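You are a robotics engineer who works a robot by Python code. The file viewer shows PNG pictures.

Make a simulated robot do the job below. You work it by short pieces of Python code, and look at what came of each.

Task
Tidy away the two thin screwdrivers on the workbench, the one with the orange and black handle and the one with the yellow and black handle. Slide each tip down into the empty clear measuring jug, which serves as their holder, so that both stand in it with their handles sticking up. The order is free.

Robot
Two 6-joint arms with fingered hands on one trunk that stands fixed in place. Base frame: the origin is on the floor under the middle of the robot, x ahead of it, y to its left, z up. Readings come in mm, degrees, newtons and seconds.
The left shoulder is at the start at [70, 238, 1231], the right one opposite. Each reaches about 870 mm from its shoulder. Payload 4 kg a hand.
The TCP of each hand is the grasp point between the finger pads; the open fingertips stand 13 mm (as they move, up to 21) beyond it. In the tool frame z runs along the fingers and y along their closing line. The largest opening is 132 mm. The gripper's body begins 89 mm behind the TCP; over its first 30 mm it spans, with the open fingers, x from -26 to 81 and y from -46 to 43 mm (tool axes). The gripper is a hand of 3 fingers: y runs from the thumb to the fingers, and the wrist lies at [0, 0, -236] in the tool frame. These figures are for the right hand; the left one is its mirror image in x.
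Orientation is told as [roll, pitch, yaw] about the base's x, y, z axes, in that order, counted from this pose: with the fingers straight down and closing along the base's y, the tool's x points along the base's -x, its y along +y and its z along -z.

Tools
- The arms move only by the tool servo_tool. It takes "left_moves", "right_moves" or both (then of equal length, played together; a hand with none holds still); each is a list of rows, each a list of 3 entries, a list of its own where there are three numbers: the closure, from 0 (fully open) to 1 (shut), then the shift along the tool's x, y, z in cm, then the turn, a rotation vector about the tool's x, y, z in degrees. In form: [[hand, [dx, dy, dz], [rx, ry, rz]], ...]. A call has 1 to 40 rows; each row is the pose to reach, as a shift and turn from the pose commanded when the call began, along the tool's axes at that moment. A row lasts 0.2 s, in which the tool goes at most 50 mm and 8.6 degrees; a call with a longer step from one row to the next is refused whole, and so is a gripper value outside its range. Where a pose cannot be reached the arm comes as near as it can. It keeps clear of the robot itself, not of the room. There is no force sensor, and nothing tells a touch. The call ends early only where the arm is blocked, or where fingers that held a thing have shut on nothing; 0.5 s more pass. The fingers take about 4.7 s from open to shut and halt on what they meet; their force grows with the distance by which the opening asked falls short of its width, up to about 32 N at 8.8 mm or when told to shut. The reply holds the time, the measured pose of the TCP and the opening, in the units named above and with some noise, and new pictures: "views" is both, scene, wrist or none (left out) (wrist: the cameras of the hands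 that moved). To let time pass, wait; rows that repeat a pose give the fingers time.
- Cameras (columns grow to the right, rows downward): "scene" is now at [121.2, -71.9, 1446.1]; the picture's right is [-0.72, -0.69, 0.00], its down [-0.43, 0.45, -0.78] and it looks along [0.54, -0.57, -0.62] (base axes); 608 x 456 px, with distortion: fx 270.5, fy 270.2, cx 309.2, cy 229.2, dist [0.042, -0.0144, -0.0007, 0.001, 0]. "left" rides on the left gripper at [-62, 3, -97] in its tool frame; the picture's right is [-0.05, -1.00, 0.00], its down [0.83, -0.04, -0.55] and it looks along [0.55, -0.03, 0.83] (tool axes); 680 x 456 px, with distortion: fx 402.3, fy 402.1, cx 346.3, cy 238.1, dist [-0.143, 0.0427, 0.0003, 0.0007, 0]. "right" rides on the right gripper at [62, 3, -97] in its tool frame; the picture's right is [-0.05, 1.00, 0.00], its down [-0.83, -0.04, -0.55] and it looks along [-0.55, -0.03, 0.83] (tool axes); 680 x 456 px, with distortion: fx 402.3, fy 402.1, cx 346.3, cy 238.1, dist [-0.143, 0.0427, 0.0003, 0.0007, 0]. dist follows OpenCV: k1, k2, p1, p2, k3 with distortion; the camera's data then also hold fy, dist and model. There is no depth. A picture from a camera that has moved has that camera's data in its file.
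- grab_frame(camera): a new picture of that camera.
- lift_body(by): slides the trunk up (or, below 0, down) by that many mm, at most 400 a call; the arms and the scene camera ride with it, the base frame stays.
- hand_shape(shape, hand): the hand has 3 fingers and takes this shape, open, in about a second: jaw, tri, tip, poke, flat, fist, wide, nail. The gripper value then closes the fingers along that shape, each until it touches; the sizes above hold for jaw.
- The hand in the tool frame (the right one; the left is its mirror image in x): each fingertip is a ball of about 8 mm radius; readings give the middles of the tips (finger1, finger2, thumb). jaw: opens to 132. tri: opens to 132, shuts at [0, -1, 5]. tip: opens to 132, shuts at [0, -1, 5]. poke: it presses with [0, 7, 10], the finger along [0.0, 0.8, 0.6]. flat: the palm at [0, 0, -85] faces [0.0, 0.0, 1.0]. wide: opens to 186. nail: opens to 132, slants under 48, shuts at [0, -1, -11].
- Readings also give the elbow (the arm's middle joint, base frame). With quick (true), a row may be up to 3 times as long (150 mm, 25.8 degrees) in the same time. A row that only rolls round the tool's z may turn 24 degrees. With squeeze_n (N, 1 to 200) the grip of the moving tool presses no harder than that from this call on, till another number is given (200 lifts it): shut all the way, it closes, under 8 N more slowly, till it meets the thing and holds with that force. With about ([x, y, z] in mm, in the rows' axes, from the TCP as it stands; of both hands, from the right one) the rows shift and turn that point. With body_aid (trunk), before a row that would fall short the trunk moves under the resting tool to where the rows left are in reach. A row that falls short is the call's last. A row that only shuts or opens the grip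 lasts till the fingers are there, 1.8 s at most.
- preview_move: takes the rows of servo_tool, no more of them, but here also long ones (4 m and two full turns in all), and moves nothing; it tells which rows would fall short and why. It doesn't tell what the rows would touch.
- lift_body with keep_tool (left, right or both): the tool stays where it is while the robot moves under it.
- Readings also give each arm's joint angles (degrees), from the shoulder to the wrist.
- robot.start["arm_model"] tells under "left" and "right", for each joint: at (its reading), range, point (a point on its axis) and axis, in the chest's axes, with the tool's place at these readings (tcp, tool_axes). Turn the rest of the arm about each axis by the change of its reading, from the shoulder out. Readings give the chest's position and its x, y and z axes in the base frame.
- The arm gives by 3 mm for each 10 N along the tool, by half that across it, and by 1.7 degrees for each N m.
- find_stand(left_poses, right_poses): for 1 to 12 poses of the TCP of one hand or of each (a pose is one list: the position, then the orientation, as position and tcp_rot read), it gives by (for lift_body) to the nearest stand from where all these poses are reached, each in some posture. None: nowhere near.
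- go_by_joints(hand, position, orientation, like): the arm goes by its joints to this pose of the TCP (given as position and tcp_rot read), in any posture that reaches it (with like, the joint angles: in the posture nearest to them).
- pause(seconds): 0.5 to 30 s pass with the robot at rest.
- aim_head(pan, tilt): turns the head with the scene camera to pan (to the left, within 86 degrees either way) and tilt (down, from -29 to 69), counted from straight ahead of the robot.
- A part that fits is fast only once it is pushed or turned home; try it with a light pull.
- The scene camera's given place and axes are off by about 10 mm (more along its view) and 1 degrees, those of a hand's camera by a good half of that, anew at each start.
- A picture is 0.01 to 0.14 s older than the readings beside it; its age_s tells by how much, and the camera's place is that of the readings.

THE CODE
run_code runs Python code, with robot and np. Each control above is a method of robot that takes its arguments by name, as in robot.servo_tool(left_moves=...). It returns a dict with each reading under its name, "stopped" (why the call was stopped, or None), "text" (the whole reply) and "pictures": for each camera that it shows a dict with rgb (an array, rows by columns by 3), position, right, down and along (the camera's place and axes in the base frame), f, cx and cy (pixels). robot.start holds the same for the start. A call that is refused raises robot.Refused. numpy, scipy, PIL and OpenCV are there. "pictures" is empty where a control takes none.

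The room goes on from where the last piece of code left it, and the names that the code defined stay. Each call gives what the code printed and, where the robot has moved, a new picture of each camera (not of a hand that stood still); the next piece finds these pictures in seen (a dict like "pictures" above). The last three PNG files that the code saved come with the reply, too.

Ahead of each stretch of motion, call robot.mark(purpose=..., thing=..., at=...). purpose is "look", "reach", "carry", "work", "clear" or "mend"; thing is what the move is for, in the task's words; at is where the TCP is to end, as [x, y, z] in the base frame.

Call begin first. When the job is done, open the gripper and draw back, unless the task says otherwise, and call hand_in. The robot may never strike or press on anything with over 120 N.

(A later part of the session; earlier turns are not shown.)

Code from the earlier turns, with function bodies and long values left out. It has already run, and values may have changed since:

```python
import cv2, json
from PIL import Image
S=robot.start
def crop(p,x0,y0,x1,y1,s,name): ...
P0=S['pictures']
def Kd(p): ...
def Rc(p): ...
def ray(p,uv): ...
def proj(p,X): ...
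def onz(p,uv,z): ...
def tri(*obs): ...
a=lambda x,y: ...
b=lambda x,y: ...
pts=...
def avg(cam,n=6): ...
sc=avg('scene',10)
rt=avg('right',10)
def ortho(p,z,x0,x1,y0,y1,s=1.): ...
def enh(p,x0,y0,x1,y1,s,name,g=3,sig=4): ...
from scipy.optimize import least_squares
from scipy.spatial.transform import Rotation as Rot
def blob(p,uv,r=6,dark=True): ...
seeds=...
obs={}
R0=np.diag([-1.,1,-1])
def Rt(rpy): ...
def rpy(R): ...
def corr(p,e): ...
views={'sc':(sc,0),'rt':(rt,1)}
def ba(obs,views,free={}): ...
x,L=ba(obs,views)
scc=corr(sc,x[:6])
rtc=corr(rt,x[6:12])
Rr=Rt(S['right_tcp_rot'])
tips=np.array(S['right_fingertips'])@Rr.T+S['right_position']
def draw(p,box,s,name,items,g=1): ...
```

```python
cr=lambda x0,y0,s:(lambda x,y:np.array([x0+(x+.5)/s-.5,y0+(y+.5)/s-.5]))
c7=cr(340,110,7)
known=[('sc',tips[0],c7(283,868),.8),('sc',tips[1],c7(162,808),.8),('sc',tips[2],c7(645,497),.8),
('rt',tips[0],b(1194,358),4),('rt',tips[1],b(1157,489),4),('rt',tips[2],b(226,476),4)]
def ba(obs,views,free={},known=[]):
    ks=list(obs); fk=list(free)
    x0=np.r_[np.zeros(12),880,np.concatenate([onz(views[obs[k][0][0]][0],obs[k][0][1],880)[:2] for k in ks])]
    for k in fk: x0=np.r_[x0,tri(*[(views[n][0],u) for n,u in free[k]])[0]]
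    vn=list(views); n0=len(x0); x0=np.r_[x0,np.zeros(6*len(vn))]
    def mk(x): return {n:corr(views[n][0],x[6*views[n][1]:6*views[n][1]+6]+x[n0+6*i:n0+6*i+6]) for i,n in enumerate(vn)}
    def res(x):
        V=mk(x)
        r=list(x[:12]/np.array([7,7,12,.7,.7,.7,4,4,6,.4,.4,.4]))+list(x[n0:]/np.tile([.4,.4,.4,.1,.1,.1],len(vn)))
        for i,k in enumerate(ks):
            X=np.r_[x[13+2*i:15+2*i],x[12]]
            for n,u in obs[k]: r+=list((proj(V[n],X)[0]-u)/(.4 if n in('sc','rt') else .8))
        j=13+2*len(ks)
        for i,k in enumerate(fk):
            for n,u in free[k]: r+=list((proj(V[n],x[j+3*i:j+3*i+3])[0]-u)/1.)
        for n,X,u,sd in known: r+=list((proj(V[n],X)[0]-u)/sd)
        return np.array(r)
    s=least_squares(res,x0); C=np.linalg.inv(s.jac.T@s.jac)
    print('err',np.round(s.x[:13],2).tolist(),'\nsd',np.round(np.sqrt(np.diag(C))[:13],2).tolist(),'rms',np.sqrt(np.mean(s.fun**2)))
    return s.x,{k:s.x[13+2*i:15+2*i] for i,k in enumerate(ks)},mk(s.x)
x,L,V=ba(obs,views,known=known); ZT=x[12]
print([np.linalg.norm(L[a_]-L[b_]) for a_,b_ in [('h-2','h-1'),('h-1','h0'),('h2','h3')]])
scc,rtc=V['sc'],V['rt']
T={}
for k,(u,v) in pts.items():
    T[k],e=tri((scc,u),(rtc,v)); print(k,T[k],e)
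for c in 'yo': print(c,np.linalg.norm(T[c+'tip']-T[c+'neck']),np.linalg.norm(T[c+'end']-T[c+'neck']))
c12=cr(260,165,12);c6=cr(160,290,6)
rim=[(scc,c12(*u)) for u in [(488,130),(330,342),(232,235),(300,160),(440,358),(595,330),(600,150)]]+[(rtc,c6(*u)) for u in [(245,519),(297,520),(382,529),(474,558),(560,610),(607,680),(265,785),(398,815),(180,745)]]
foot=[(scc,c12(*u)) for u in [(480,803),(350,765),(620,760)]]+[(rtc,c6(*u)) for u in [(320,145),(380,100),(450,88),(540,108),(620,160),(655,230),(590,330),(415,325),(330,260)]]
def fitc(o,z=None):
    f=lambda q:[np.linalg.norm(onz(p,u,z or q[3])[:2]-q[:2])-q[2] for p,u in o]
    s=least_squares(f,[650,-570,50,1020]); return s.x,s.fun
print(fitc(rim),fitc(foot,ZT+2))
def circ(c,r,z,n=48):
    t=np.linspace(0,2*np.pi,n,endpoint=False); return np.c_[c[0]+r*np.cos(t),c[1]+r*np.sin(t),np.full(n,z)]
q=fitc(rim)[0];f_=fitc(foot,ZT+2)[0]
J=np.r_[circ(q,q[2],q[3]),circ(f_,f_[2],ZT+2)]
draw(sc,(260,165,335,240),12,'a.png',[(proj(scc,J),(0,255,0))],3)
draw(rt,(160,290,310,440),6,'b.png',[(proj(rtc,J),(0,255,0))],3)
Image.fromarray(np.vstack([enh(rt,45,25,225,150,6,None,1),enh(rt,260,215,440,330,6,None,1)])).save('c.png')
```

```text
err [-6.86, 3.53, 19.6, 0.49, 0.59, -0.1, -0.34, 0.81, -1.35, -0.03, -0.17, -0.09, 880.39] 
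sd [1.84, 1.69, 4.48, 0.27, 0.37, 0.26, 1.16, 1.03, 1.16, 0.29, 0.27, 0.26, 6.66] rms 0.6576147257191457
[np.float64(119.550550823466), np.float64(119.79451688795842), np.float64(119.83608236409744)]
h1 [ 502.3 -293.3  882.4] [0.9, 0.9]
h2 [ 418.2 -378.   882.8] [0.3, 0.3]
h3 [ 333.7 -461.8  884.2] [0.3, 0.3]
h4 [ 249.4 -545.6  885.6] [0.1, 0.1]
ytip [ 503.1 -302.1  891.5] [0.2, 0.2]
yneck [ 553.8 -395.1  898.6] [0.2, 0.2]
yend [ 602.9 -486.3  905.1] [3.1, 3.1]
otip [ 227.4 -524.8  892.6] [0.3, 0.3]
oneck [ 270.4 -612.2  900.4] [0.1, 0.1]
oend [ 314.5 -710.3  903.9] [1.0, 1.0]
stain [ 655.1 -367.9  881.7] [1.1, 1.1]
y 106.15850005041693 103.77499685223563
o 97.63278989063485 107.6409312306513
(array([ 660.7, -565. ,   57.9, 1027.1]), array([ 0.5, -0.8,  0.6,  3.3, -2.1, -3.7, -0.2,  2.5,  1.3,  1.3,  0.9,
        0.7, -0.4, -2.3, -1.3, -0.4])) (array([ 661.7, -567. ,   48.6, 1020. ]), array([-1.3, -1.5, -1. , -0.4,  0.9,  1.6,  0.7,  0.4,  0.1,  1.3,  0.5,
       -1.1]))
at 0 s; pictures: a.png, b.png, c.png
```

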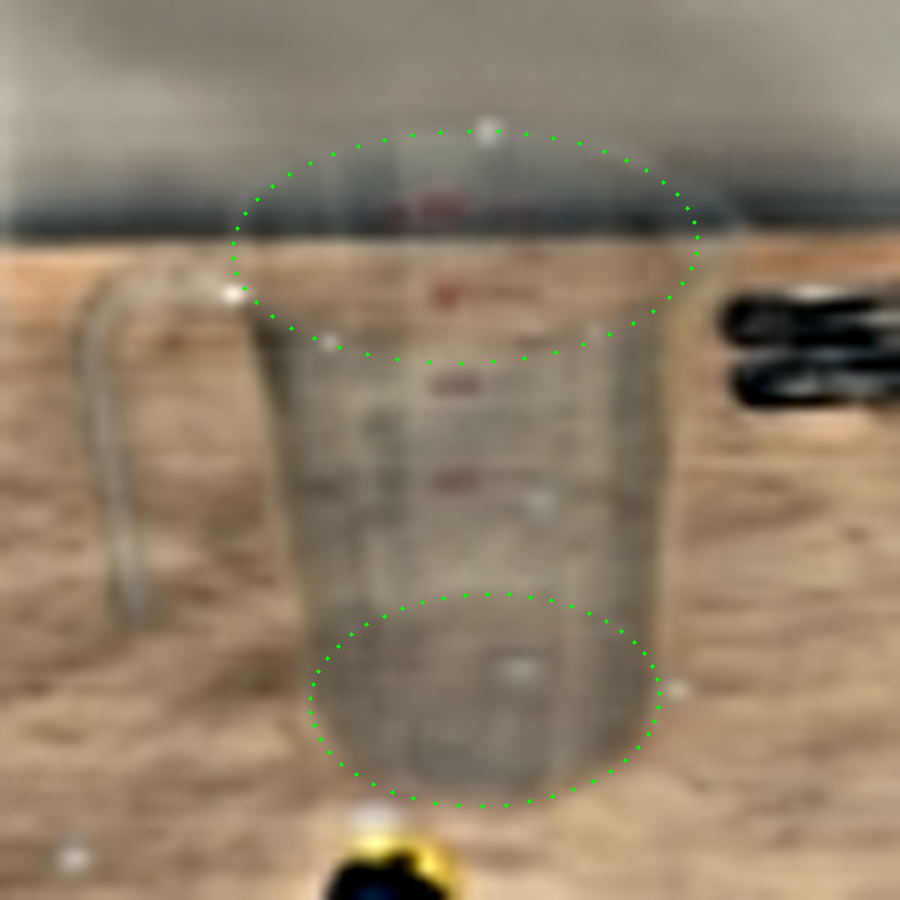

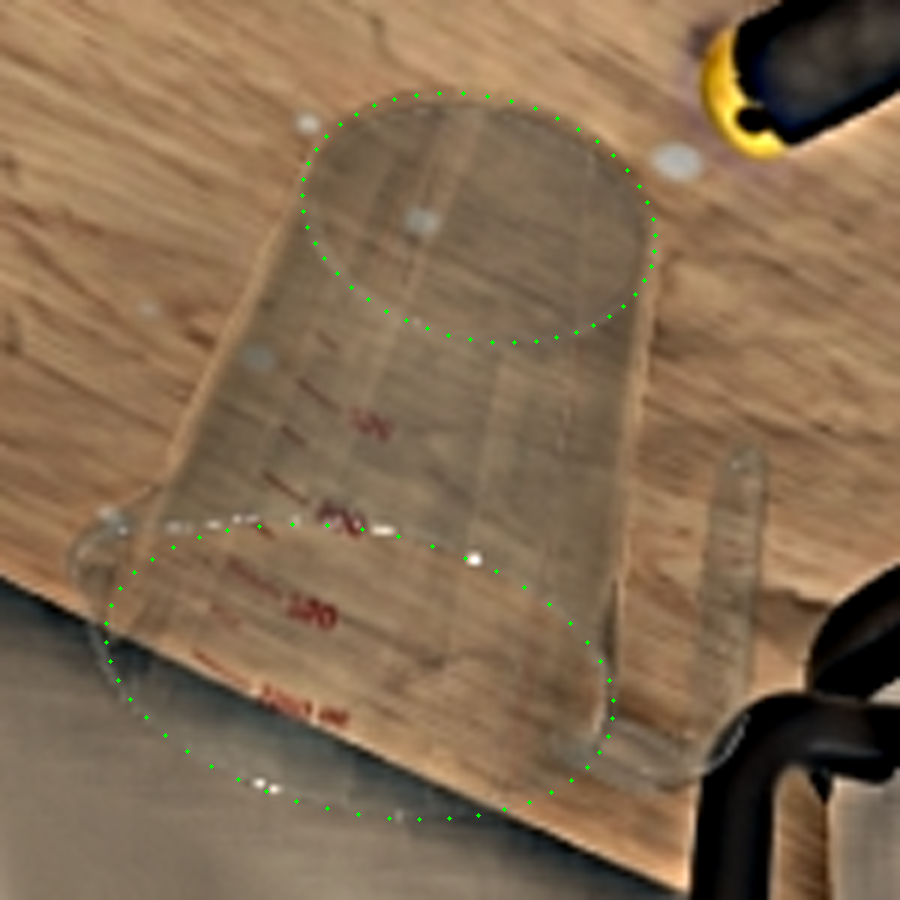

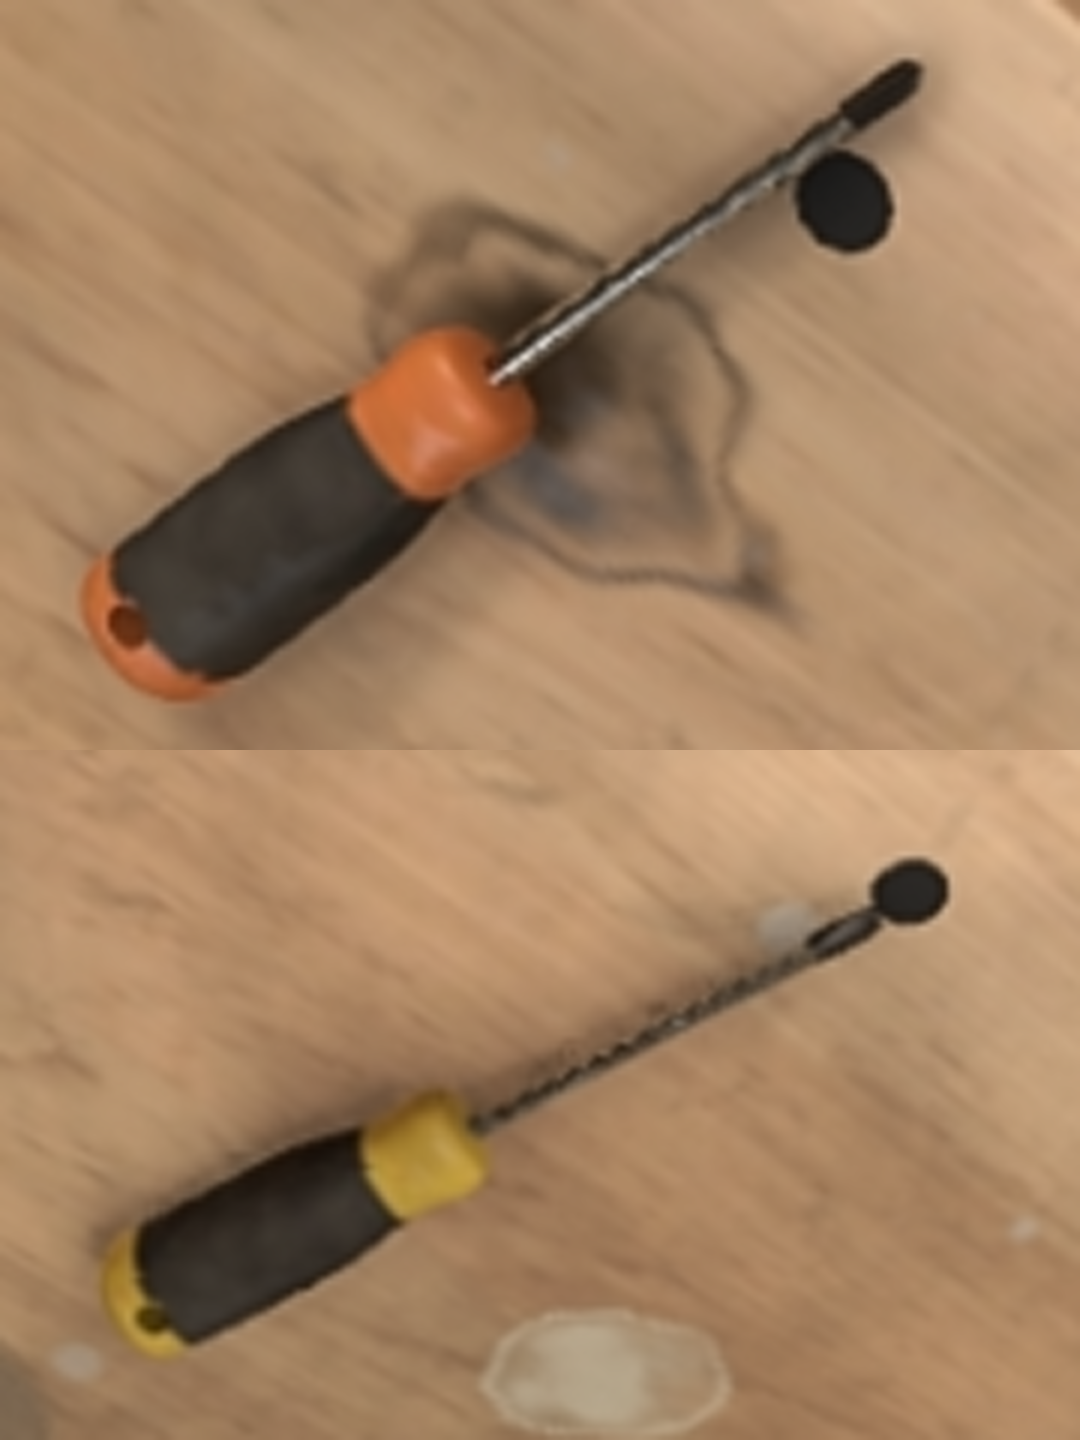

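```python
AM=S['arm_model']['right']; at=np.array(AM['at']); rng=np.array(AM['range'])
chest=np.array(S['chest position']); CA=np.array(S['chest axes'])
def fk(q,full=False):
    R=np.eye(3);t=np.zeros(3);P=[]
    for i in range(7):
        p=np.array(AM['point'][i]);ax=np.array(AM['axis'][i]);P.append(R@p+t)
        if i==2: continue
        r=Rot.from_rotvec(ax/np.linalg.norm(ax)*np.radians(q[i]-at[i])).as_matrix()
        t=t+R@(p-r@p);R=R@r
    pos=CA.T@(R@AM['tcp']+t)+chest; Ro=CA.T@R@np.array(AM['tool_axes']).T
    return (pos,Ro,np.array(P)@CA+chest) if full else (pos,Ro)
idx=[0,1,3,4,5,6]
def ik(p,R,q0,lim=True):
    def f(v):
        q=np.zeros(7);q[idx]=v;a_,b_=fk(q)
        return np.r_[a_-p,200*Rot.from_matrix(b_@R.T).as_rotvec()]
    v0=np.array(q0,float)[idx]
    s=least_squares(f,np.clip(v0,rng[idx,0]+.01,rng[idx,1]-.01),bounds=(rng[idx,0],rng[idx,1])) if lim else least_squares(f,v0)
    q=np.zeros(7);q[idx]=s.x;return q,np.linalg.norm(s.fun)
print(fk(at))
unit=lambda v:np.array(v,float)/np.linalg.norm(v)
az=lambda d:np.array([np.cos(np.radians(d)),np.sin(np.radians(d)),0])
Z=np.array([0,0,1.])
def Rpick(tdir,th,roll=0):
    th=np.radians(th); t=unit([tdir[0],tdir[1],0])
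    z=-Z*np.cos(th)+t*np.sin(th); x_=t*np.cos(th)+Z*np.sin(th)
    return Rot.from_rotvec(t*np.radians(roll)).as_matrix()@np.c_[x_,np.cross(z,x_),z]
def Rplace(a_,pitch):
    p=np.radians(pitch); z=az(a_)*np.cos(p)-Z*np.sin(p); x_=-az(a_)*np.sin(p)-Z*np.cos(p)
    return np.c_[x_,np.cross(z,x_),z]
def interp(A,B,n):
    rv=Rot.from_matrix(B[1]@A[1].T).as_rotvec()
    return [(A[0]+(B[0]-A[0])*s,Rot.from_rotvec(rv*s).as_matrix()@A[1]) for s in np.arange(1,n+1)/n]
def track(path,q,pr=True):
    for p,R in path:
        q,e=ik(p,R,q)
        if pr: print(p,rpy(R),q,round(e,1),fk(q,True)[2][3])
    return q
ty=unit(T['ytip']-T['yend']);to=unit(T['otip']-T['oend'])
cur=(np.array(S['right_position']),Rt(S['right_tcp_rot']))
Gy=(np.r_[(T['yend']+33*ty)[:2],900],Rpick(ty,10)); Go=(np.r_[(T['oend']+33*to)[:2],900],Rpick(to,18))
q=track(interp(cur,Gy,6),at);print()
Up=(Gy[0]+[0,0,150],Gy[1]);q=track([Up],q)
Pl=(np.array([661,-566,1230.]),Rplace(-45,10));q=track(interp(Up,Pl,6),q);print()
P2=(np.array([674,-579,1050.]),Rplace(-45,30));q=track(interp(Pl,P2,5),q);print()
P3=(np.array([590,-530,1110.]),Rplace(-45,40));q=track(interp(P2,P3,3),q);print()
q=track(interp(P3,Go,8),q)
```

```text
(array([ 250.8, -369.9, 1245.5]), array([[-1., -0.,  0.],
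       [-0.,  1., -0.],
       [-0., -0., -1.]]))
[ 309.5 -385.5 1186. ] [  0.8   1.5 -10.1] [ 27.  111.1   0.  125.2 -56.1 101.2 133.7] 0.0 [  44.1 -536.9 1348.1]
[ 365.  -399.9 1128.8] [  1.3   3.2 -20.4] [  7.6 118.1   0.  118.9 -58.4  85.  135.5] 0.0 [  79.5 -520.7 1385.2]
[ 420.6 -414.2 1071.6] [  1.4   5.  -30.6] [-13.3 129.3   0.  108.7 -50.9  68.  134.5] 0.0 [ 145.4 -485.9 1422.5]
[ 476.1 -428.6 1014.4] [  1.3   6.7 -40.9] [-32.8 139.    0.   94.8 -36.6  57.7 131.1] 0.0 [ 225.9 -448.4 1418.7]
[ 531.7 -443.   957.2] [  0.8   8.4 -51.2] [-51.8 146.4   0.   76.5 -19.1  56.  127. ] 0.0 [ 298.1 -415.1 1373.5]
[ 587.2 -457.4  900. ] [  0.   10.  -61.6] [-66.  147.    0.   61.1  -3.8  54.7 124.3] 25.8 [ 327.5 -412.5 1313.7]

[ 587.2 -457.4 1050. ] [  0.   10.  -61.6] [-49.6 147.    0.   61.2 -11.6  70.3 131.1] 21.6 [ 293.9 -412.5 1383.2]
[ 599.5 -475.5 1080. ] [  1.9  -4.9 -59.3] [-39.8 147.    0.   72.4 -26.5  57.4 138.2] 21.2 [ 264.8 -412.5 1419.1]
[ 611.8 -493.6 1110. ] [  3.2 -19.9 -57.4] [-32.5 147.    0.   82.2 -45.4  46.8 149.8] 20.5 [ 239.3 -412.5 1442.5]
[ 624.1 -511.7 1140. ] [  4.2 -34.9 -55.7] [-27.8 147.    0.   90.2 -70.2  40.  167.5] 18.5 [ 221.5 -412.5 1455.7]
[ 636.4 -529.8 1170. ] [  4.7 -50.  -53.9] [-26.4 147.    0.   90.4 -83.8  38.4 172. ] 26.1 [ 215.9 -412.5 1459.3]
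[ 648.7 -547.9 1200. ] [  4.4 -65.  -51.4] [-25.9 147.    0.   88.2 -93.4  37.2 172. ] 49.8 [ 214.1 -412.5 1460.5]
[ 661. -566. 1230.] [  0. -80. -45.] [ -26.   147.     0.    85.3 -102.8   35.7  172. ] 76.3 [ 214.6 -412.5 1460.2]

[ 663.6 -568.6 1194. ] [  0. -76. -45.] [-30.3 147.    0.   83.6 -99.9  34.4 172. ] 73.1 [ 231.4 -412.5 1448.6]
[ 666.2 -571.2 1158. ] [  0. -72. -45.] [-34.9 147.    0.   81.5 -97.1  32.8 172. ] 69.2 [ 248.  -412.5 1435.2]
[ 668.8 -573.8 1122. ] [ -0. -68. -45.] [-39.6 147.    0.   79.3 -94.3  30.8 172. ] 64.3 [ 264.2 -412.5 1419.8]
[ 671.4 -576.4 1086. ] [  0. -64. -45.] [-44.5 147.    0.   76.9 -91.7  28.5 172. ] 58.6 [ 279.5 -412.5 1402.6]
[ 674. -579. 1050.] [ -0. -60. -45.] [-49.5 147.    0.   74.3 -89.1  25.9 172. ] 51.8 [ 293.6 -412.5 1383.6]

[ 646.  -562.7 1070. ] [ -0.  -56.7 -45. ] [-41.6 145.8   0.   82.8 -90.3  31.  172. ] 47.6 [ 268.1 -418.  1410.3]
[ 618.  -546.3 1090. ] [ -0.  -53.3 -45. ] [-32.8 142.7   0.   91.6 -92.8  35.6 172. ] 42.0 [ 233.  -432.3 1429.8]
[ 590. -530. 1110.] [  0. -50. -45.] [-24.4 139.4   0.   99.4 -94.6  40.9 172. ] 35.1 [ 197.5 -446.5 1441.1]

[ 553.8 -548.8 1083.8] [  1.7 -41.5 -48.4] [ -19.2  127.1    0.   103.8 -100.    47.9  172. ] 19.2 [ 161.5 -493.4 1404.8]
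[ 517.6 -567.6 1057.5] [  2.7 -33.  -51.2] [ -14.4  115.4    0.   106.1 -104.1   57.4  172. ] 0.2 [ 132.9 -527.5 1357.4]
[ 481.4 -586.4 1031.2] [  3.1 -24.5 -53.6] [   2.4   90.     0.   103.3 -110.9   79.9  157.7] 0.2 [  99.6 -558.4 1233. ]
[ 445.3 -605.2 1005. ] [  3.2 -16.  -55.8] [   0.3   90.     0.    95.4 -102.3   82.5  151.8] 12.1 [  99.6 -558.4 1231.9]
[ 409.1 -624.   978.8] [  2.9  -7.4 -57.9] [ -3.   90.    0.   86.2 -93.8  84.5 144.4] 19.1 [  99.6 -558.4 1230.1]
[ 372.9 -642.8  952.5] [  2.3   1.1 -60.1] [ -7.9  90.    0.   76.4 -85.3  85.8 136. ] 20.0 [  99.3 -558.4 1227.6]
[ 336.7 -661.7  926.2] [  1.3   9.6 -62.3] [-14.3  90.    0.   67.  -77.   86.6 127.5] 14.0 [  98.7 -558.4 1224.3]
[ 300.5 -680.5  900. ] [  0.   18.  -64.9] [-22.2  90.    0.   58.8 -68.7  86.9 119.8] 1.1 [  97.4 -558.4 1220.4]
at 0 s; pictures: none, as the robot has not moved
```

```python
import time
PT=np.array(AM['point']);AX=np.array([unit(v) if np.any(v) else v for v in AM['axis']],float);TA=np.array(AM['tool_axes']).T;TC=np.array(AM['tcp'])
def rod(k,t):
    K=np.array([[0,-k[2],k[1]],[k[2],0,-k[0]],[-k[1],k[0],0]]);return np.eye(3)+np.sin(t)*K+(1-np.cos(t))*K@K
def fkj(q):
    R=np.eye(3);t=np.zeros(3);P=[];A=[]
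    for i in idx:
        P.append(R@PT[i]+t);A.append(R@AX[i]);r=rod(AX[i],np.radians(q[i]-at[i]));t=t+R@(PT[i]-r@PT[i]);R=R@r
    pos=CA.T@(R@TC+t)+chest;P=np.array(P)@CA+chest;A=np.array(A)@CA
    return pos,CA.T@R@TA,np.r_[np.cross(A,pos-P).T,200*A.T],P
def ik(p,R,q0,h=0):
    q=np.array(q0,float);p=np.array(p,float)-[0,0,h]
    for i in range(60):
        a_,b_,Jm,_=fkj(q);e=np.r_[p-a_,200*Rot.from_matrix(R@b_.T).as_rotvec()]
        if np.linalg.norm(e)<.05:break
        d=np.degrees(np.linalg.solve(Jm.T@Jm+25*np.eye(6),Jm.T@e));d*=min(1,20/np.abs(d).max())
        q[idx]=np.clip(q[idx]+d,rng[idx,0],rng[idx,1])
    return q,np.linalg.norm(e)
def allik(p,R,h=0):
    out=[]
    for s in [(20,30,0,70),(-20,130,0,70)]:
        for w in [(-90,60,90),(-90,60,-90),(90,-60,-90),(90,-60,90),(0,-80,0),(0,60,120),(0,60,-120),(150,60,0),(-150,-60,0)]:
            q,e=ik(p,R,s+w,h)
            if e<.5 and not any(np.abs(q-o).max()<3 for o in out): out.append(q)
    return [o[idx].round().astype(int).tolist() for o in out]
for h in [-100,0,100,200]:
    print('h',h)
    for n,Pz in [('Gy',Gy),('Up',Up),('Go',Go),('GoUp',(Go[0]+[0,0,120],Go[1])),('Pl-45',Pl),('P2-45',P2),('Pl0',(Pl[0],Rplace(0,10))),('P20',(P2[0],Rplace(0,30)))]:
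        print(' ',n,allik(*Pz,h))
```

```text
h -100
  Gy []
  Up []
  Go []
  GoUp []
  Pl-45 [[57, 30, 94, -16, -81, -68]]
  P2-45 [[46, 33, 87, -5, -84, -60]]
  Pl0 [[48, 62, 86, -116, 57, 86], [48, 62, 86, 64, -56, -94], [-6, 118, 86, 147, -7, -120], [-6, 118, 86, -32, 7, 60]]
  P20 [[39, 57, 80, -119, 63, 80], [39, 57, 80, 61, -63, -100], [-28, 123, 80, -8, 11, 40]]
h 0
  Gy [[52, 28, 49, -156, 112, 136], [52, 28, 49, 24, -112, -44]]
  Up []
  Go []
  GoUp []
  Pl-45 [[41, 33, 99, -16, -75, -57]]
  P2-45 [[34, 32, 87, -7, -74, -53]]
  Pl0 [[23, 73, 91, -109, 33, 92], [23, 73, 91, 71, -33, -88], [-10, 107, 91, -6, -1, 23], [-10, 107, 91, -10, -1, 28]]
  P20 [[25, 56, 79, -116, 50, 78], [25, 56, 79, 64, -50, -102], [-43, 124, 79, 73, 12, -38], [-43, 124, 79, -107, -12, 142]]
h 100
  Gy [[52, 25, 33, -158, 95, 131], [52, 25, 33, 22, -95, -49]]
  Up []
  Go [[6, 65, 46, -105, 94, 114], [6, 65, 46, 75, -94, -66]]
  GoUp []
  Pl-45 [[28, 33, 98, -21, -66, -46], [28, 33, 98, 159, 66, 134]]
  P2-45 [[27, 29, 80, -12, -62, -46]]
  Pl0 [[8, 71, 91, -111, 19, 92], [8, 71, 91, 69, -19, -88], [-28, 109, 91, 111, 18, -92], [-28, 109, 91, -69, -18, 88]]
  P20 [[20, 50, 72, -115, 40, 68], [20, 50, 72, 65, -40, -112], [-64, 130, 72, -78, -26, 123], [-64, 130, 72, 102, 26, -57]]
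h 200
  Gy []
  Up [[51, 27, 43, -156, 104, 134], [51, 27, 43, 24, -104, -46]]
  Go []
  GoUp [[3, 69, 50, 80, -95, -63], [3, 69, 50, -100, 95, 117]]
  Pl-45 [[20, 29, 92, -30, -55, -36], [20, 29, 92, 150, 55, 144]]
  P2-45 [[25, 24, 66, -21, -47, -38], [25, 24, 66, 159, 47, 142]]
  Pl0 [[6, 59, 84, -100, 14, 69], [6, 59, 84, 80, -14, -111], [-54, 121, 84, -65, -41, 97], [-54, 121, 84, 115, 41, -83]]
  P20 [[21, 41, 57, -106, 32, 48], [21, 41, 57, 74, -32, -132]]
at 0 s; pictures: none, as the robot has not moved
```

```python
H=110
def bez(ctrl,s):
    P=np.array(ctrl,float)
    while len(P)>1: P=P[:-1]*(1-s)+P[1:]*s
    return P[0]
def curve(ctrl,Ra,Rb,rf=lambda s:s,vmax=38,wmax=7.5,nmin=3,ease=.25):
    rv=Rot.from_matrix(Rb@Ra.T).as_rotvec();ang=np.degrees(np.linalg.norm(rv))
    ss=np.linspace(0,1,400);P=np.array([bez(ctrl,s) for s in ss]);r=np.array([rf(s) for s in ss])
    c=np.r_[0,np.cumsum(np.maximum(np.linalg.norm(np.diff(P,axis=0),axis=1)/vmax,np.abs(np.diff(r))*ang/wmax)+1e-9)]
    n=max(nmin,int(np.ceil(c[-1]/(1-ease))))
    t=(np.arange(n)+.5)/n;v=np.minimum(1,np.minimum(t,1-t)/ease);u=np.cumsum(v)/v.sum()
    return [(bez(ctrl,s),Rot.from_rotvec(rv*rf(s)).as_matrix()@Ra) for s in np.interp(u*c[-1],c,ss)]
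JC=np.array([661.,-566.]);ZR=1027
def box(x0,x1,y0,y1,z0,z1,d=6): return np.array(np.meshgrid(*[np.linspace(a_,b_,int((b_-a_)/d)+2) for a_,b_ in[(x0,x1),(y0,y1),(z0,z1)]])).reshape(3,-1).T
HAND=np.r_[box(-22,22,17,48,-89,15),box(-11,11,-48,-17,-89,15),box(-28,28,-46,46,-138,-85),box(28,88,-22,25,-135,-89),box(-38,38,-38,38,-240,-138,12)]
def jugd(P):
    r=np.linalg.norm(P[:,:2]-JC,axis=1);A=np.array([48,ZT]);B=np.array([58,ZR]);Q=np.c_[r,P[:,2]]
    t=np.clip((Q-A)@(B-A)/((B-A)@(B-A)),0,1);d=np.linalg.norm(Q-A-t[:,None]*(B-A),axis=1)
    return min(d.min(),np.linalg.norm(P-(np.r_[JC,ZR]+70*az(-132)),axis=1).min()-3)
def track(path,q,sd=None,h=None,every=1):
    for i,(p,R) in enumerate(path):
        q,e=ik(p,R,q,H if h is None else h); s=''
        if sd is not None:
            W=np.linspace(sd[0],sd[1],43)@R.T+p; s=f'tip {W[0]} shaft {jugd(W[:21])-3:.0f} handle {jugd(W[23:-2])-17:.0f}'
        if i%every==0 or i==len(path)-1: print(p,q[idx].round(),round(e,1),'hand %.0f'%jugd(HAND@R.T+p),s)
    return q
q1=track([cur],at)
Pre=(np.array([555,-410,1030.]),Rpick(ty,4));print(allik(*Pre,H))
q2,_=ik(*Pre,[52,25,0,33,-158,95,131],H)
for s in np.linspace(0,1,9):
    p,R,_,P=fkj(q1+(q2-q1)*s);print(p+[0,0,H],rpy(R),P[2]+[0,0,H],jugd(HAND@R.T+p+[0,0,H]))
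for pz in [(555,-410,1000),(520,-410,1000),(500,-430,1020),(540,-420,990)]:
  for ro in (0,-8,8):
    print(pz,ro,Rpick(ty,6,ro)[:,2],allik(np.array(pz,float),Rpick(ty,6,ro),H))
```

```text
[ 253.9 -371.1 1243.2] [ 40.  80. 141. -69. 115. 147.] 72.8 hand 416 
[]
[ 309.3 -325.4 1258.8] [ 0.7 -9.3  2.2] [ 127.9 -553.7 1319.4] 395.7572161882103
[ 368.9 -337.5 1268.5] [  6.9 -14.7  -6.7] [ 151.5 -545.2 1291.5] 356.31991293462784
[ 423.4 -356.1 1269.1] [ 12.8 -17.1 -16.7] [ 174.1 -532.5 1264.5] 316.41745258752496
[ 471.7 -378.  1257.4] [ 17.6 -16.6 -26.9] [ 195.5 -515.7 1238.7] 273.9114291515086
[ 512.7 -399.2 1232.2] [ 20.2 -14.  -36.3] [ 215.5 -495.2 1214.6] 227.98354287351805
[ 545.  -415.8 1194. ] [ 20.1 -10.1 -44.6] [ 233.7 -471.2 1192.3] 179.8729867154184
[ 567.3 -424.6 1145.1] [ 17.3  -5.9 -51.6] [ 249.9 -444.  1172.3] 134.63508128356884
[ 578.7 -423.5 1089.4] [ 12.1  -2.1 -57.3] [ 263.9 -414.  1154.9] 101.09998412066582
[ 578.8 -411.9 1031.5] [  4.9   0.9 -61.7] [ 275.6 -381.5 1140.1] 95.73816862438726
(555, -410, 1000) 0 [-0.   0.1 -1. ] []
(555, -410, 1000) -8 [ 0.1  0.2 -1. ] [[33, 31, 80, -141, 111, 150], [33, 31, 80, 39, -111, -30]]
(555, -410, 1000) 8 [-0.2  0.  -1. ] []
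(520, -410, 1000) 0 [-0.   0.1 -1. ] []
(520, -410, 1000) -8 [ 0.1  0.2 -1. ] [[25, 36, 90, -134, 111, 155], [25, 36, 90, 46, -111, -25], [-54, 144, 90, -20, 34, 137], [-54, 144, 90, 160, -34, -43]]
(520, -410, 1000) 8 [-0.2  0.  -1. ] []
(500, -430, 1020) 0 [-0.   0.1 -1. ] [[-51, 144, 88, -27, 44, 144], [-51, 144, 88, 152, -44, -36]]
(500, -430, 1020) -8 [ 0.1  0.2 -1. ] [[23, 43, 93, -126, 110, 157], [23, 43, 93, 54, -110, -23], [-47, 137, 93, -31, 37, 143], [-47, 137, 93, 149, -37, -37]]
(500, -430, 1020) 8 [-0.2  0.  -1. ] []
(540, -420, 990) 0 [-0.   0.1 -1. ] []
(540, -420, 990) -8 [ 0.1  0.2 -1. ] [[29, 34, 83, -138, 109, 150], [29, 34, 83, 42, -109, -30], [-58, 146, 83, -12, 36, 131]]
(540, -420, 990) 8 [-0.2  0.  -1. ] []
at 0 s; pictures: none, as the robot has not moved
```

```python
H=120
Pre=(np.array([560,-420,1000.]),Rpick(ty,8,-8))
q2,e=ik(*Pre,[33,31,0,80,-141,111,150],H);print(q2,e,allik(*Gy,H),allik(*Go,H))
print(robot.find_stand(right_poses=[list(map(float,np.r_[p,rpy(R)])) for p,R in (Pre,Gy,Go,(Pl[0],Rplace(0,30)),(P2[0],Rplace(0,30)))])['text'])
assert e<1
robot.mark(purpose='reach',thing='screwdriver with the yellow and black handle',at=[587,-457,899])
r=robot.lift_body(by=H);print(r['text'])
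r=robot.go_by_joints(hand='right',position=Pre[0].tolist(),orientation=rpy(Pre[1]).tolist(),like=q2.tolist());print(r['text'])
```

```text
[  34.3   31.6    0.    74.8 -140.5  109.1  146.6] 0.0060904423758628735 [[54, 24, 25, -160, 90, 129], [54, 24, 25, 20, -90, -51]] [[10, 62, 42, -110, 94, 112], [10, 62, 42, 70, -94, -68]]
by: None
clock: 2.0
left_position: [659.4, 236.3, 1361.2]
left_tcp_rot: [0.2, 0.3, 0.1]
left_finger_gap: 132.0
left_shape: jaw
left_fingertips: [[-12.9, 73.6, 4.8], [11.7, 74.5, 5.8], [0.1, -75.1, 4.2]]
left_joint angles: [112.2, -0.1, 0.0, 1.9, 0.0, -114.1, 90.0]
left_elbow: [357.1, 236.8, 1497.7]
right_position: [253.7, -371.0, 1363.1]
right_tcp_rot: [0.2, 0.0, 0.1]
right_finger_gap: 132.1
right_shape: jaw
right_fingertips: [[11.9, 74.4, 5.8], [-11.3, 74.5, 4.5], [0.0, -75.4, 4.1]]
right_joint angles: [39.7, 120.3, 0.0, 127.4, -43.7, 105.6, 123.0]
right_elbow: [-11.2, -514.0, 1494.3]
trunk travel left (down, up): [-796.0, 144.0]
chest position: [2.8, -1.8, 1350.4]
chest axes: [[1.0, -0.0001, -0.0024], [0.0001, 1.0, 0.0012], [0.0024, -0.0012, 1.0]]
head pan, tilt: [-46.1, 38.2]
clock: 6.7
left_position: [658.9, 235.9, 1363.6]
left_tcp_rot: [0.2, 0.2, 0.1]
left_finger_gap: 132.0
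left_shape: jaw
left_fingertips: [[-12.9, 73.6, 4.8], [11.7, 74.5, 5.8], [0.1, -75.1, 4.2]]
left_joint angles: [112.6, -0.1, 0.0, 1.4, 0.0, -114.0, 90.0]
left_elbow: [354.4, 239.0, 1500.3]
right_position: [559.7, -419.8, 1001.3]
right_tcp_rot: [8.3, 7.9, -60.4]
right_finger_gap: 132.1
right_shape: jaw
right_fingertips: [[11.9, 74.4, 5.8], [-11.3, 74.5, 4.5], [0.0, -75.4, 4.1]]
right_joint angles: [33.5, 32.3, 0.0, 76.5, -139.2, 109.5, 147.4]
right_elbow: [246.2, -410.7, 1143.7]
trunk travel left (down, up): [-796.0, 144.0]
chest position: [3.5, -1.1, 1351.3]
chest axes: [[1.0, 0.0, -0.0034], [0.0, 1.0, 0.0008], [0.0034, -0.0008, 1.0]]
head pan, tilt: [-46.1, 38.2]
at 7 s; pictures: scene, right, left
```

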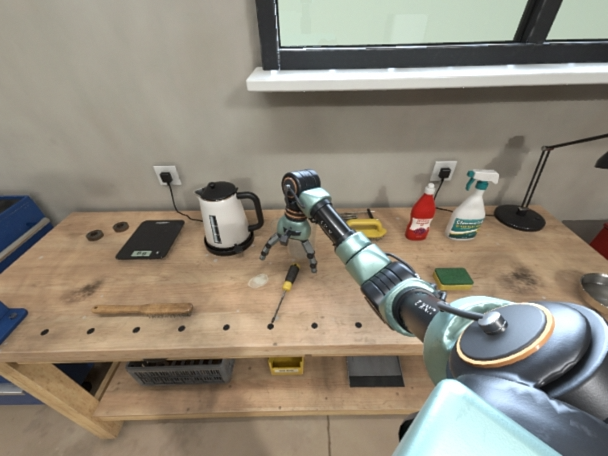

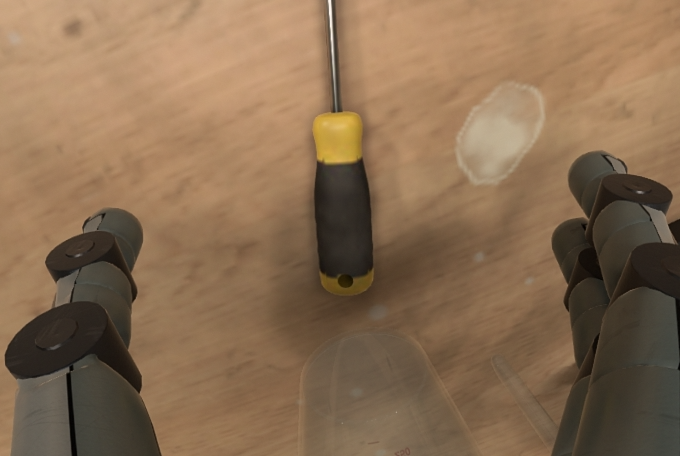

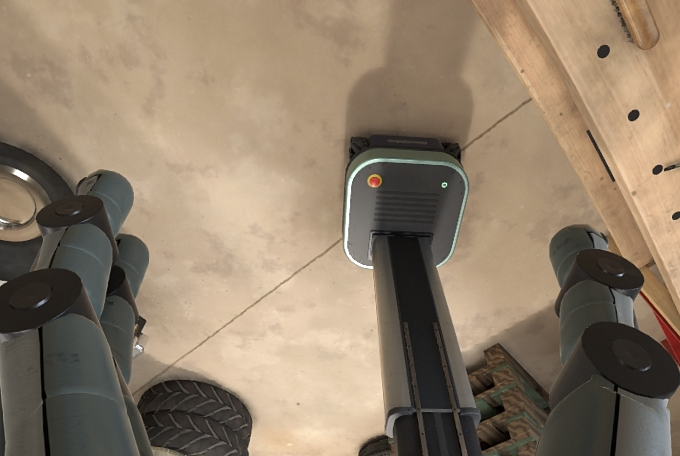

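```python
last=r; cmd=Pre
r2=avg('right',6); s2=avg('scene',6)
views['r2']=(r2,1); views['s2']=(s2,0)
r2c=corr(r2,x[6:12]); s2c=corr(s2,x[:6])
for k in ['h-2','h-1','h0','h2','h3']:
    obs[k].append(('s2',blob(s2,proj(s2c,np.r_[L[k],ZT])[0],6)))
for k in ['s2','s5','stain']: print(k,proj(r2c,np.r_[L[k],ZT]))
obs['s2'].append(('r2',blob(r2,(47,19),13)))
obs['s5'].append(('r2',blob(r2,(529,281),7,False)))
obs['p1']=[('rt',blob(rt,c6(678,161),5,False)),('r2',np.array([378.,312]))]
obs['p2']=[('rt',c6(422,221)),('r2',np.array([357.,393])),('sc',c12(520,667))]
x,L,V=ba(obs,views,known=known); ZT=x[12]
scc,rtc,r2c=V['sc'],V['rt'],V['r2']
print([np.linalg.norm(L[a_]-L[b_]) for a_,b_ in [('h-2','h-1'),('h-1','h0'),('h2','h3')]])
Image.fromarray(np.hstack([ortho(rtc,ZT,400,750,-620,-270,2),ortho(r2c,ZT,400,750,-620,-270,2)])).save('a.png')
enh(r2,250,0,500,456,3,'b.png',1.5);
```

```text
s2 [[68.1 23.1]]
s5 [[472.4 252.2]]
stain [[496.2 131.4]]
err [-1.26, 8.23, 19.22, -0.82, 1.44, -1.6, 2.46, -5.09, 3.21, 2.19, 0.37, -0.67, 890.87] 
sd [1.32, 1.31, 1.85, 0.16, 0.15, 0.21, 0.95, 0.8, 0.99, 0.15, 0.16, 0.22, 1.33] rms 2.900020300289069
[np.float64(124.81057703738118), np.float64(123.47879514351682), np.float64(118.2246746314904)]
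at 7 s; pictures: a.png, b.png
```

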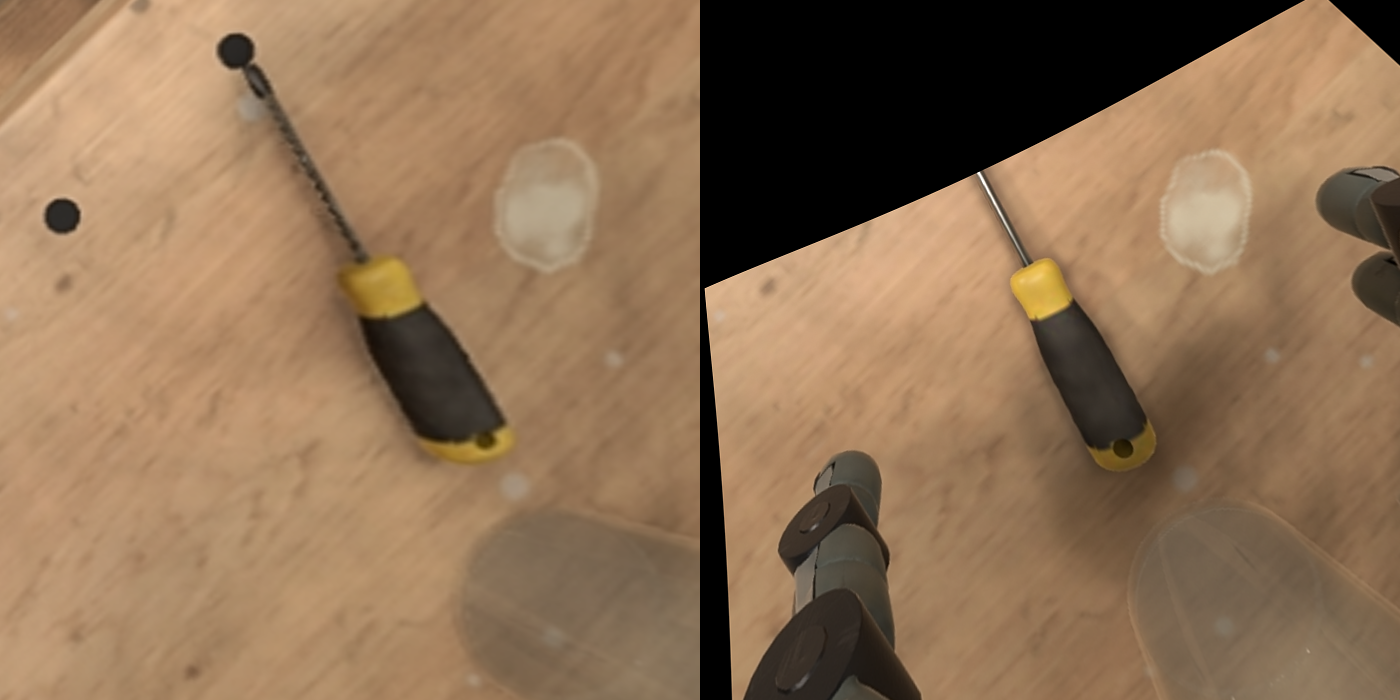

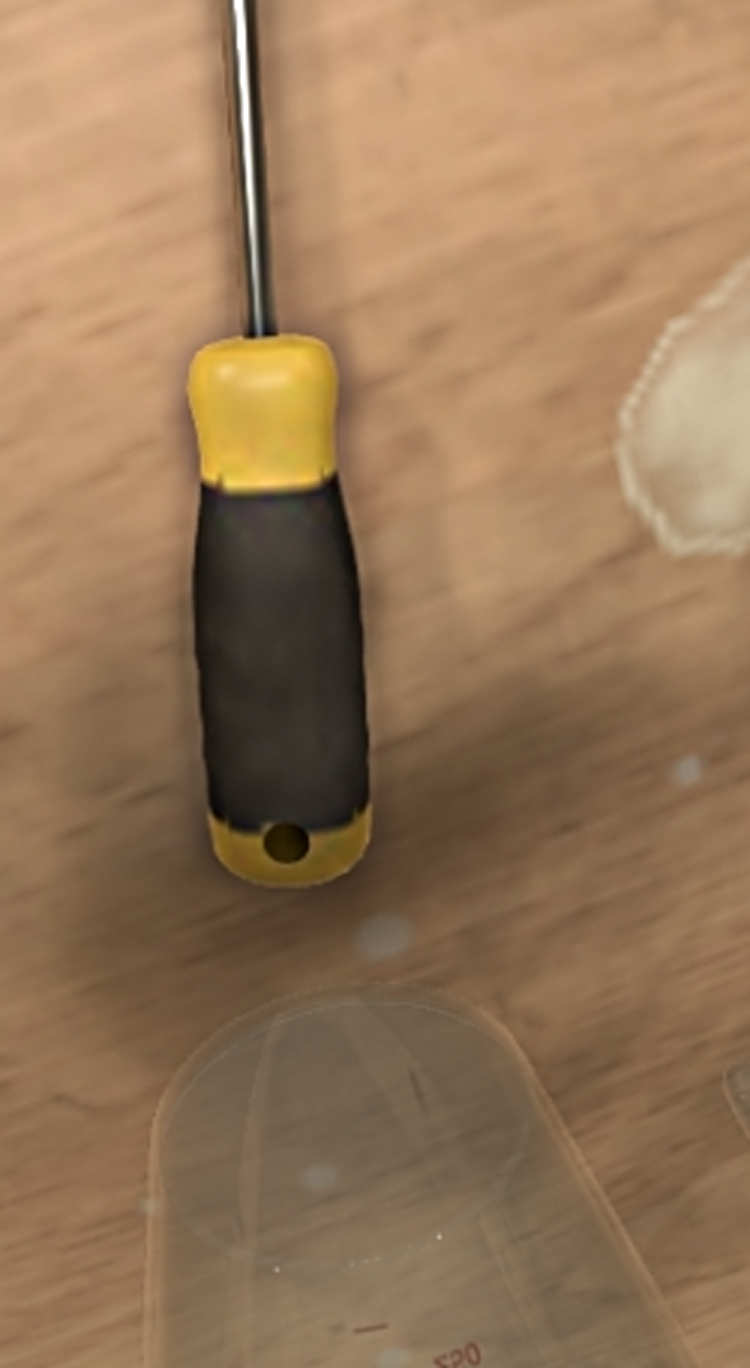

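```python
obs['s5'][-1]=('r2',blob(r2,(479,257),7,False))
free={'yhole':[('rt',cr(260,215,6)(152,1320-750)),('r2',cr(250,0,3)(286,843))]}
x,L,V=ba(obs,views,free,known=known); ZT=x[12]
scc,rtc,r2c=V['sc'],V['rt'],V['r2']
for k in obs: print(k,[(n,(proj(V[n],np.r_[L[k],ZT])[0]-u).round(1).tolist()) for n,u in obs[k]])
print([np.linalg.norm(L[a_]-L[b_]) for a_,b_ in [('h-2','h-1'),('h-1','h0'),('h2','h3')]])
print(tri(*[(V[n],u) for n,u in free['yhole']]))
Image.fromarray(np.hstack([ortho(rtc,ZT,400,750,-620,-270,2),ortho(r2c,ZT,400,750,-620,-270,2)])).save('a.png')
```

```text
err [-6.05, 4.47, 19.8, 0.27, 0.72, -0.31, 0.33, -0.28, -0.72, 0.33, 0.04, -0.15, 880.41] 
sd [1.33, 1.33, 1.86, 0.16, 0.15, 0.22, 0.97, 0.82, 1.02, 0.15, 0.16, 0.22, 1.42] rms 0.6064214564892851
h-2 [('sc', [-0.0, 0.0]), ('rt', [-0.0, -0.0]), ('s2', [-0.1, -0.1])]
h-1 [('sc', [0.0, 0.1]), ('rt', [-0.0, 0.1]), ('s2', [0.0, 0.0])]
h0 [('sc', [0.1, 0.2]), ('rt', [-0.0, 0.1]), ('s2', [0.0, 0.1])]
h1 [('sc', [0.2, 0.3]), ('rt', [0.0, 0.2])]
h2 [('sc', [-0.0, 0.3]), ('rt', [-0.1, 0.1]), ('s2', [-0.0, 0.1])]
h3 [('sc', [0.0, 0.4]), ('rt', [-0.1, 0.1]), ('s2', [-0.0, 0.2])]
h4 [('sc', [-0.2, 0.1]), ('rt', [-0.1, -0.0])]
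stain [('sc', [-0.0, 0.2]), ('rt', [-0.1, 0.1])]
s1 [('sc', [0.1, -1.2]), ('rt', [0.5, -0.4])]
s2 [('sc', [0.2, 0.3]), ('rt', [-0.2, 0.1]), ('r2', [0.3, -0.3])]
s3 [('sc', [0.2, -0.1]), ('rt', [0.1, 0.1])]
s4 [('sc', [-0.5, -0.1]), ('rt', [-0.3, -0.3])]
s5 [('sc', [-0.9, -0.9]), ('rt', [-0.0, -0.3]), ('r2', [-0.6, -0.1])]
s6 [('sc', [0.1, 0.2]), ('rt', [-0.0, 0.1])]
s7 [('sc', [-0.2, -0.0]), ('rt', [-0.0, -0.1])]
s8 [('sc', [0.8, -0.3]), ('rt', [0.3, 0.2])]
p1 [('rt', [0.1, -0.1]), ('r2', [0.0, 0.3])]
p2 [('rt', [-0.0, 0.2]), ('r2', [0.2, -0.0]), ('sc', [0.3, 0.5])]
[np.float64(120.41485073464509), np.float64(120.49188134529827), np.float64(119.98785651110359)]
(array([ 602.1, -480.2,  912. ]), [0.2, 0.2])
at 7 s; pictures: a.png
```

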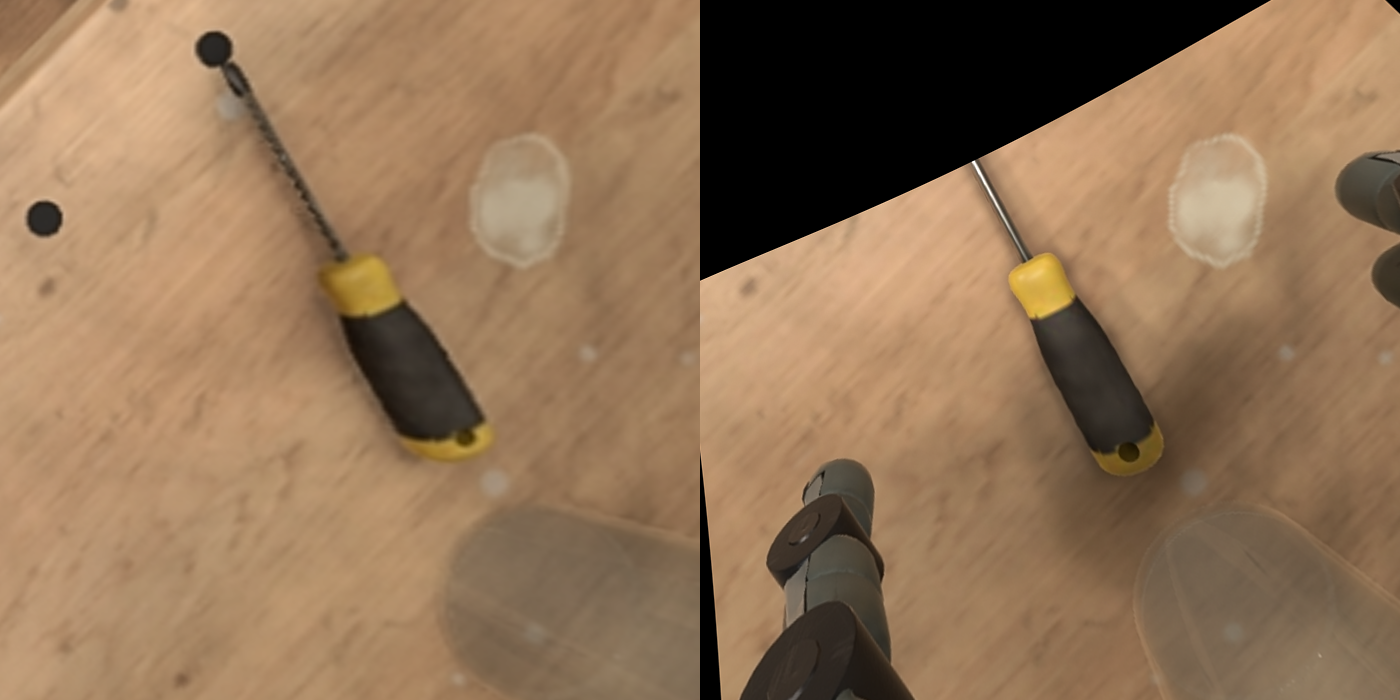

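```python
def plane(p,u1,u2):
    o,v1=ray(p,u1);_,v2=ray(p,u2);n=unit(np.cross(v1,v2));return n,n@o
def hit(p,u,pl):
    o,v=ray(p,u);return o+v*(pl[1]-pl[0]@o)/(pl[0]@v)
cy6=cr(260,215,6);c3=cr(250,0,3)
plr=plane(rtc,cy6(875,915-750),cy6(125,1312-750)); pl2=plane(r2c,c3(241,0),c3(293,885))
print('tip',hit(rtc,cy6(880,913-750),pl2),'neck',hit(rtc,cy6(475,1128-750),pl2),hit(r2c,c3(263,336),plr),'end',hit(r2c,c3(293,885),plr))
for l_,r_ in [((193,600),(359,590)),((200,720),(367,712)),((210,820),(371,810)),((188,385),(339,380))]:
    A,B=onz(r2c,c3(*l_),898),onz(r2c,c3(*r_),898);print((A+B)/2,np.linalg.norm(A-B))
for k,(u,v) in pts.items():
    T[k],e=tri((scc,u),(rtc,v)); print(k,T[k],e)
rim=[(scc if i<7 else rtc,u) for i,(p,u) in enumerate(rim)]
foot=[(scc if i<3 else rtc,u) for i,(p,u) in enumerate(foot[:12])]+[(r2c,c3(*u)) for u in [(365,982),(250,1010),(175,1085),(470,1003)]]
print(fitc(rim),fitc(foot,ZT+2))
```

```text
tip [ 510.2 -301.5  883.5] neck [ 561.3 -398.4  892.7] [ 562.2 -399.   891.9] end [ 611.5 -493.7  901.8]
[ 583.1 -439.7  898. ] 30.691593957111174
[ 594.9 -461.4  898. ] 32.35878608434129
[ 605.6 -480.7  898. ] 32.548983528885
[ 564.7 -405.5  898. ] 25.99206532449421
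h1 [ 505.8 -294.5  882.3] [0.8, 0.8]
h2 [ 421.1 -379.2  882.6] [0.3, 0.3]
h3 [ 336.2 -462.9  883.8] [0.3, 0.3]
h4 [ 251.6 -546.4  885.1] [0.0, 0.0]
ytip [ 506.4 -303.3  891.5] [0.1, 0.1]
yneck [ 557.2 -396.6  898.8] [0.2, 0.2]
yend [ 606.6 -488.3  905.4] [3.0, 3.0]
otip [ 229.6 -525.6  892.1] [0.3, 0.3]
oneck [ 272.5 -613.3  899.8] [0.1, 0.1]
oend [ 316.9 -712.7  902.7] [1.2, 1.2]
stain [ 659.3 -369.7  882.1] [1.1, 1.1]
(array([ 664.4, -567.7,   58.6, 1027.9]), array([ 0.3, -1. ,  0.2,  3.1, -1.9, -3.5, -0.7,  2.3,  1.2,  1.4,  1.1,
        0.7, -0.5, -1.8, -0.7, -0.3])) (array([ 666.4, -569.6,   49.3, 1020. ]), array([-1.6, -2.4, -1.1, -0.6,  0.6,  1.3,  0.3, -0.3, -0.7,  1. ,  0.8,
       -1. ,  1. ,  1.9, -0.1,  0.8]))
at 7 s; pictures: none, as the robot has not moved
```

```python
JC=np.array([665.5,-568.7]);ZR=1028;JB=np.r_[JC,ZT]
ytip=np.array([510.2,-301.5,883.5]);yend=np.array([611.8,-493.5,900.5]);ty=unit(ytip-yend)
Gy=(yend+38*ty+[0,0,2.5],Rpick(ty,10));print(Gy[0])
def rows(path,cl,frm=None):
    p0,Rz=frm or cmd; cl=np.broadcast_to(cl,len(path))
    return [[float(c),(Rz.T@(p-p0)/10).round(3).tolist(),np.degrees(Rot.from_matrix(Rz.T@R).as_rotvec()).round(3).tolist()] for (p,R),c in zip(path,cl)]
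def move(path,cl,**k):
    global cmd,last
    last=robot.servo_tool(right_moves=rows(path,cl),**k);cmd=path[-1]
    print('stopped',last['stopped'],'| t',last['clock'],last['right_position'],last['right_tcp_rot'],'aim',cmd[0],rpy(cmd[1]),'\ngap',last['right_finger_gap'],last['right_fingertips'],last['right_joint angles'],last['chest position'])
    if last['stopped']: print(last['text'])
    return last
sd=[Gy[1].T@(ytip-Gy[0]),Gy[1].T@(yend-Gy[0])];print(sd)
def place(sd,tip,axis,a_):
    # axis: unit from tip to handle end; a_: heading of the fingers
    u=unit(sd[1]-sd[0]);w=unit(Z-u*u[2]);W=unit(az(a_)-axis*(axis@az(a_)))
    R=np.c_[axis,W,np.cross(axis,W)]@np.c_[u,w,np.cross(u,w)].T
    return (tip-R@sd[0],R)
lean=lambda a_,f:az(a_)*np.sin(np.radians(f))+Z*np.cos(np.radians(f))
qn=np.array(last['right_joint angles'])
app=curve([Pre[0],Gy[0]+[-5,8,55],Gy[0]],Pre[1],Gy[1],rf=lambda s:min(1,s/.7));qg=track(app,qn)
for A_ in (-20,-10,0,10):
    ax=lean(A_,18);tp=JB+Z*7-34*az(A_)
    Dn=place(sd,tp,ax,A_);Top=place(sd,tp+ax*175,ax,A_)
    print(A_,Top[0],allik(*Top,H),Dn[0],allik(*Dn,H))
    print(robot.preview_move(right_moves=rows([Gy,(Gy[0]+[0,0,60],Gy[1]),Top,Dn],.5))['text'])
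```

```text
[ 594.1 -460.   900. ]
[array([173.7,   0. ,  47.4]), array([-37.2,   0. ,  -7. ])]
[ 565.5 -426.   991.1] [  36.   31.   70. -143.  108.  144.] 0.0 hand 87 
[ 577.5 -439.6  967. ] [  42.   28.   58. -149.  105.  139.] 0.0 hand 60 
[ 586.8 -450.4  940.4] [  48.   26.   42. -156.  100.  134.] 0.0 hand 39 
[ 592.7 -458.   911.9] [  56.   24.   24. -160.   91.  129.] 0.0 hand 18 
[ 594.1 -460.   900. ] [  64.   24.    8. -163.   82.  126.] 1.3 hand 10 
-20 [ 734.4 -593.8 1225.9] [[49, 39, 69, -156, 64, 95], [49, 39, 69, 24, -64, -85], [-49, 141, 69, -102, 4, 166], [-49, 141, 69, 78, -4, -14]] [ 683.6 -575.3 1059.5] [[22, 41, 78, -156, 47, 106], [22, 41, 78, 24, -47, -74], [-64, 139, 78, -14, -23, 80]]
every row is in reach
right fingertips at the last pose, as now bent (base frame): [[707.0, -505.0, 1047.0], [719.0, -509.0, 1067.0], [661.0, -647.0, 1057.0]]
-10 [ 737.7 -581.4 1225.9] [[49, 41, 67, -143, 63, 83], [49, 41, 67, 37, -63, -97], [-49, 139, 67, 37, 7, 20], [-49, 139, 67, -143, -7, -160]] [ 684.5 -572.  1059.5] [[22, 44, 75, -138, 43, 89], [22, 44, 75, 42, -43, -91], [-65, 136, 75, -46, -21, 102], [-65, 136, 75, 134, 21, -78]]
every row is in reach
right fingertips at the last pose, as now bent (base frame): [[695.0, -499.0, 1047.0], [708.0, -501.0, 1067.0], [675.0, -646.0, 1057.0]]
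0 [ 738.9 -568.7 1225.9] [[51, 42, 63, -132, 64, 70], [51, 42, 63, 48, -64, -110], [-51, 138, 63, 42, 18, 8], [-51, 138, 63, -137, -18, -172]] [ 684.8 -568.7 1059.5] [[24, 46, 70, -120, 44, 69], [23, 46, 70, 60, -44, -111]]
every row is in reach
right fingertips at the last pose, as now bent (base frame): [[683.0, -495.0, 1047.0], [695.0, -495.0, 1067.0], [688.0, -644.0, 1057.0]]
10 [ 737.7 -556.  1225.9] [[54, 43, 56, -122, 67, 56], [54, 43, 56, 58, -67, -124], [-54, 137, 56, 43, 31, 3]] [ 684.5 -565.4 1059.5] [[28, 47, 61, -105, 49, 48], [28, 47, 61, 75, -49, -132]]
every row is in reach
right fingertips at the last pose, as now bent (base frame): [[669.0, -493.0, 1047.0], [682.0, -491.0, 1067.0], [701.0, -639.0, 1057.0]]
at 7 s; pictures: scene
```

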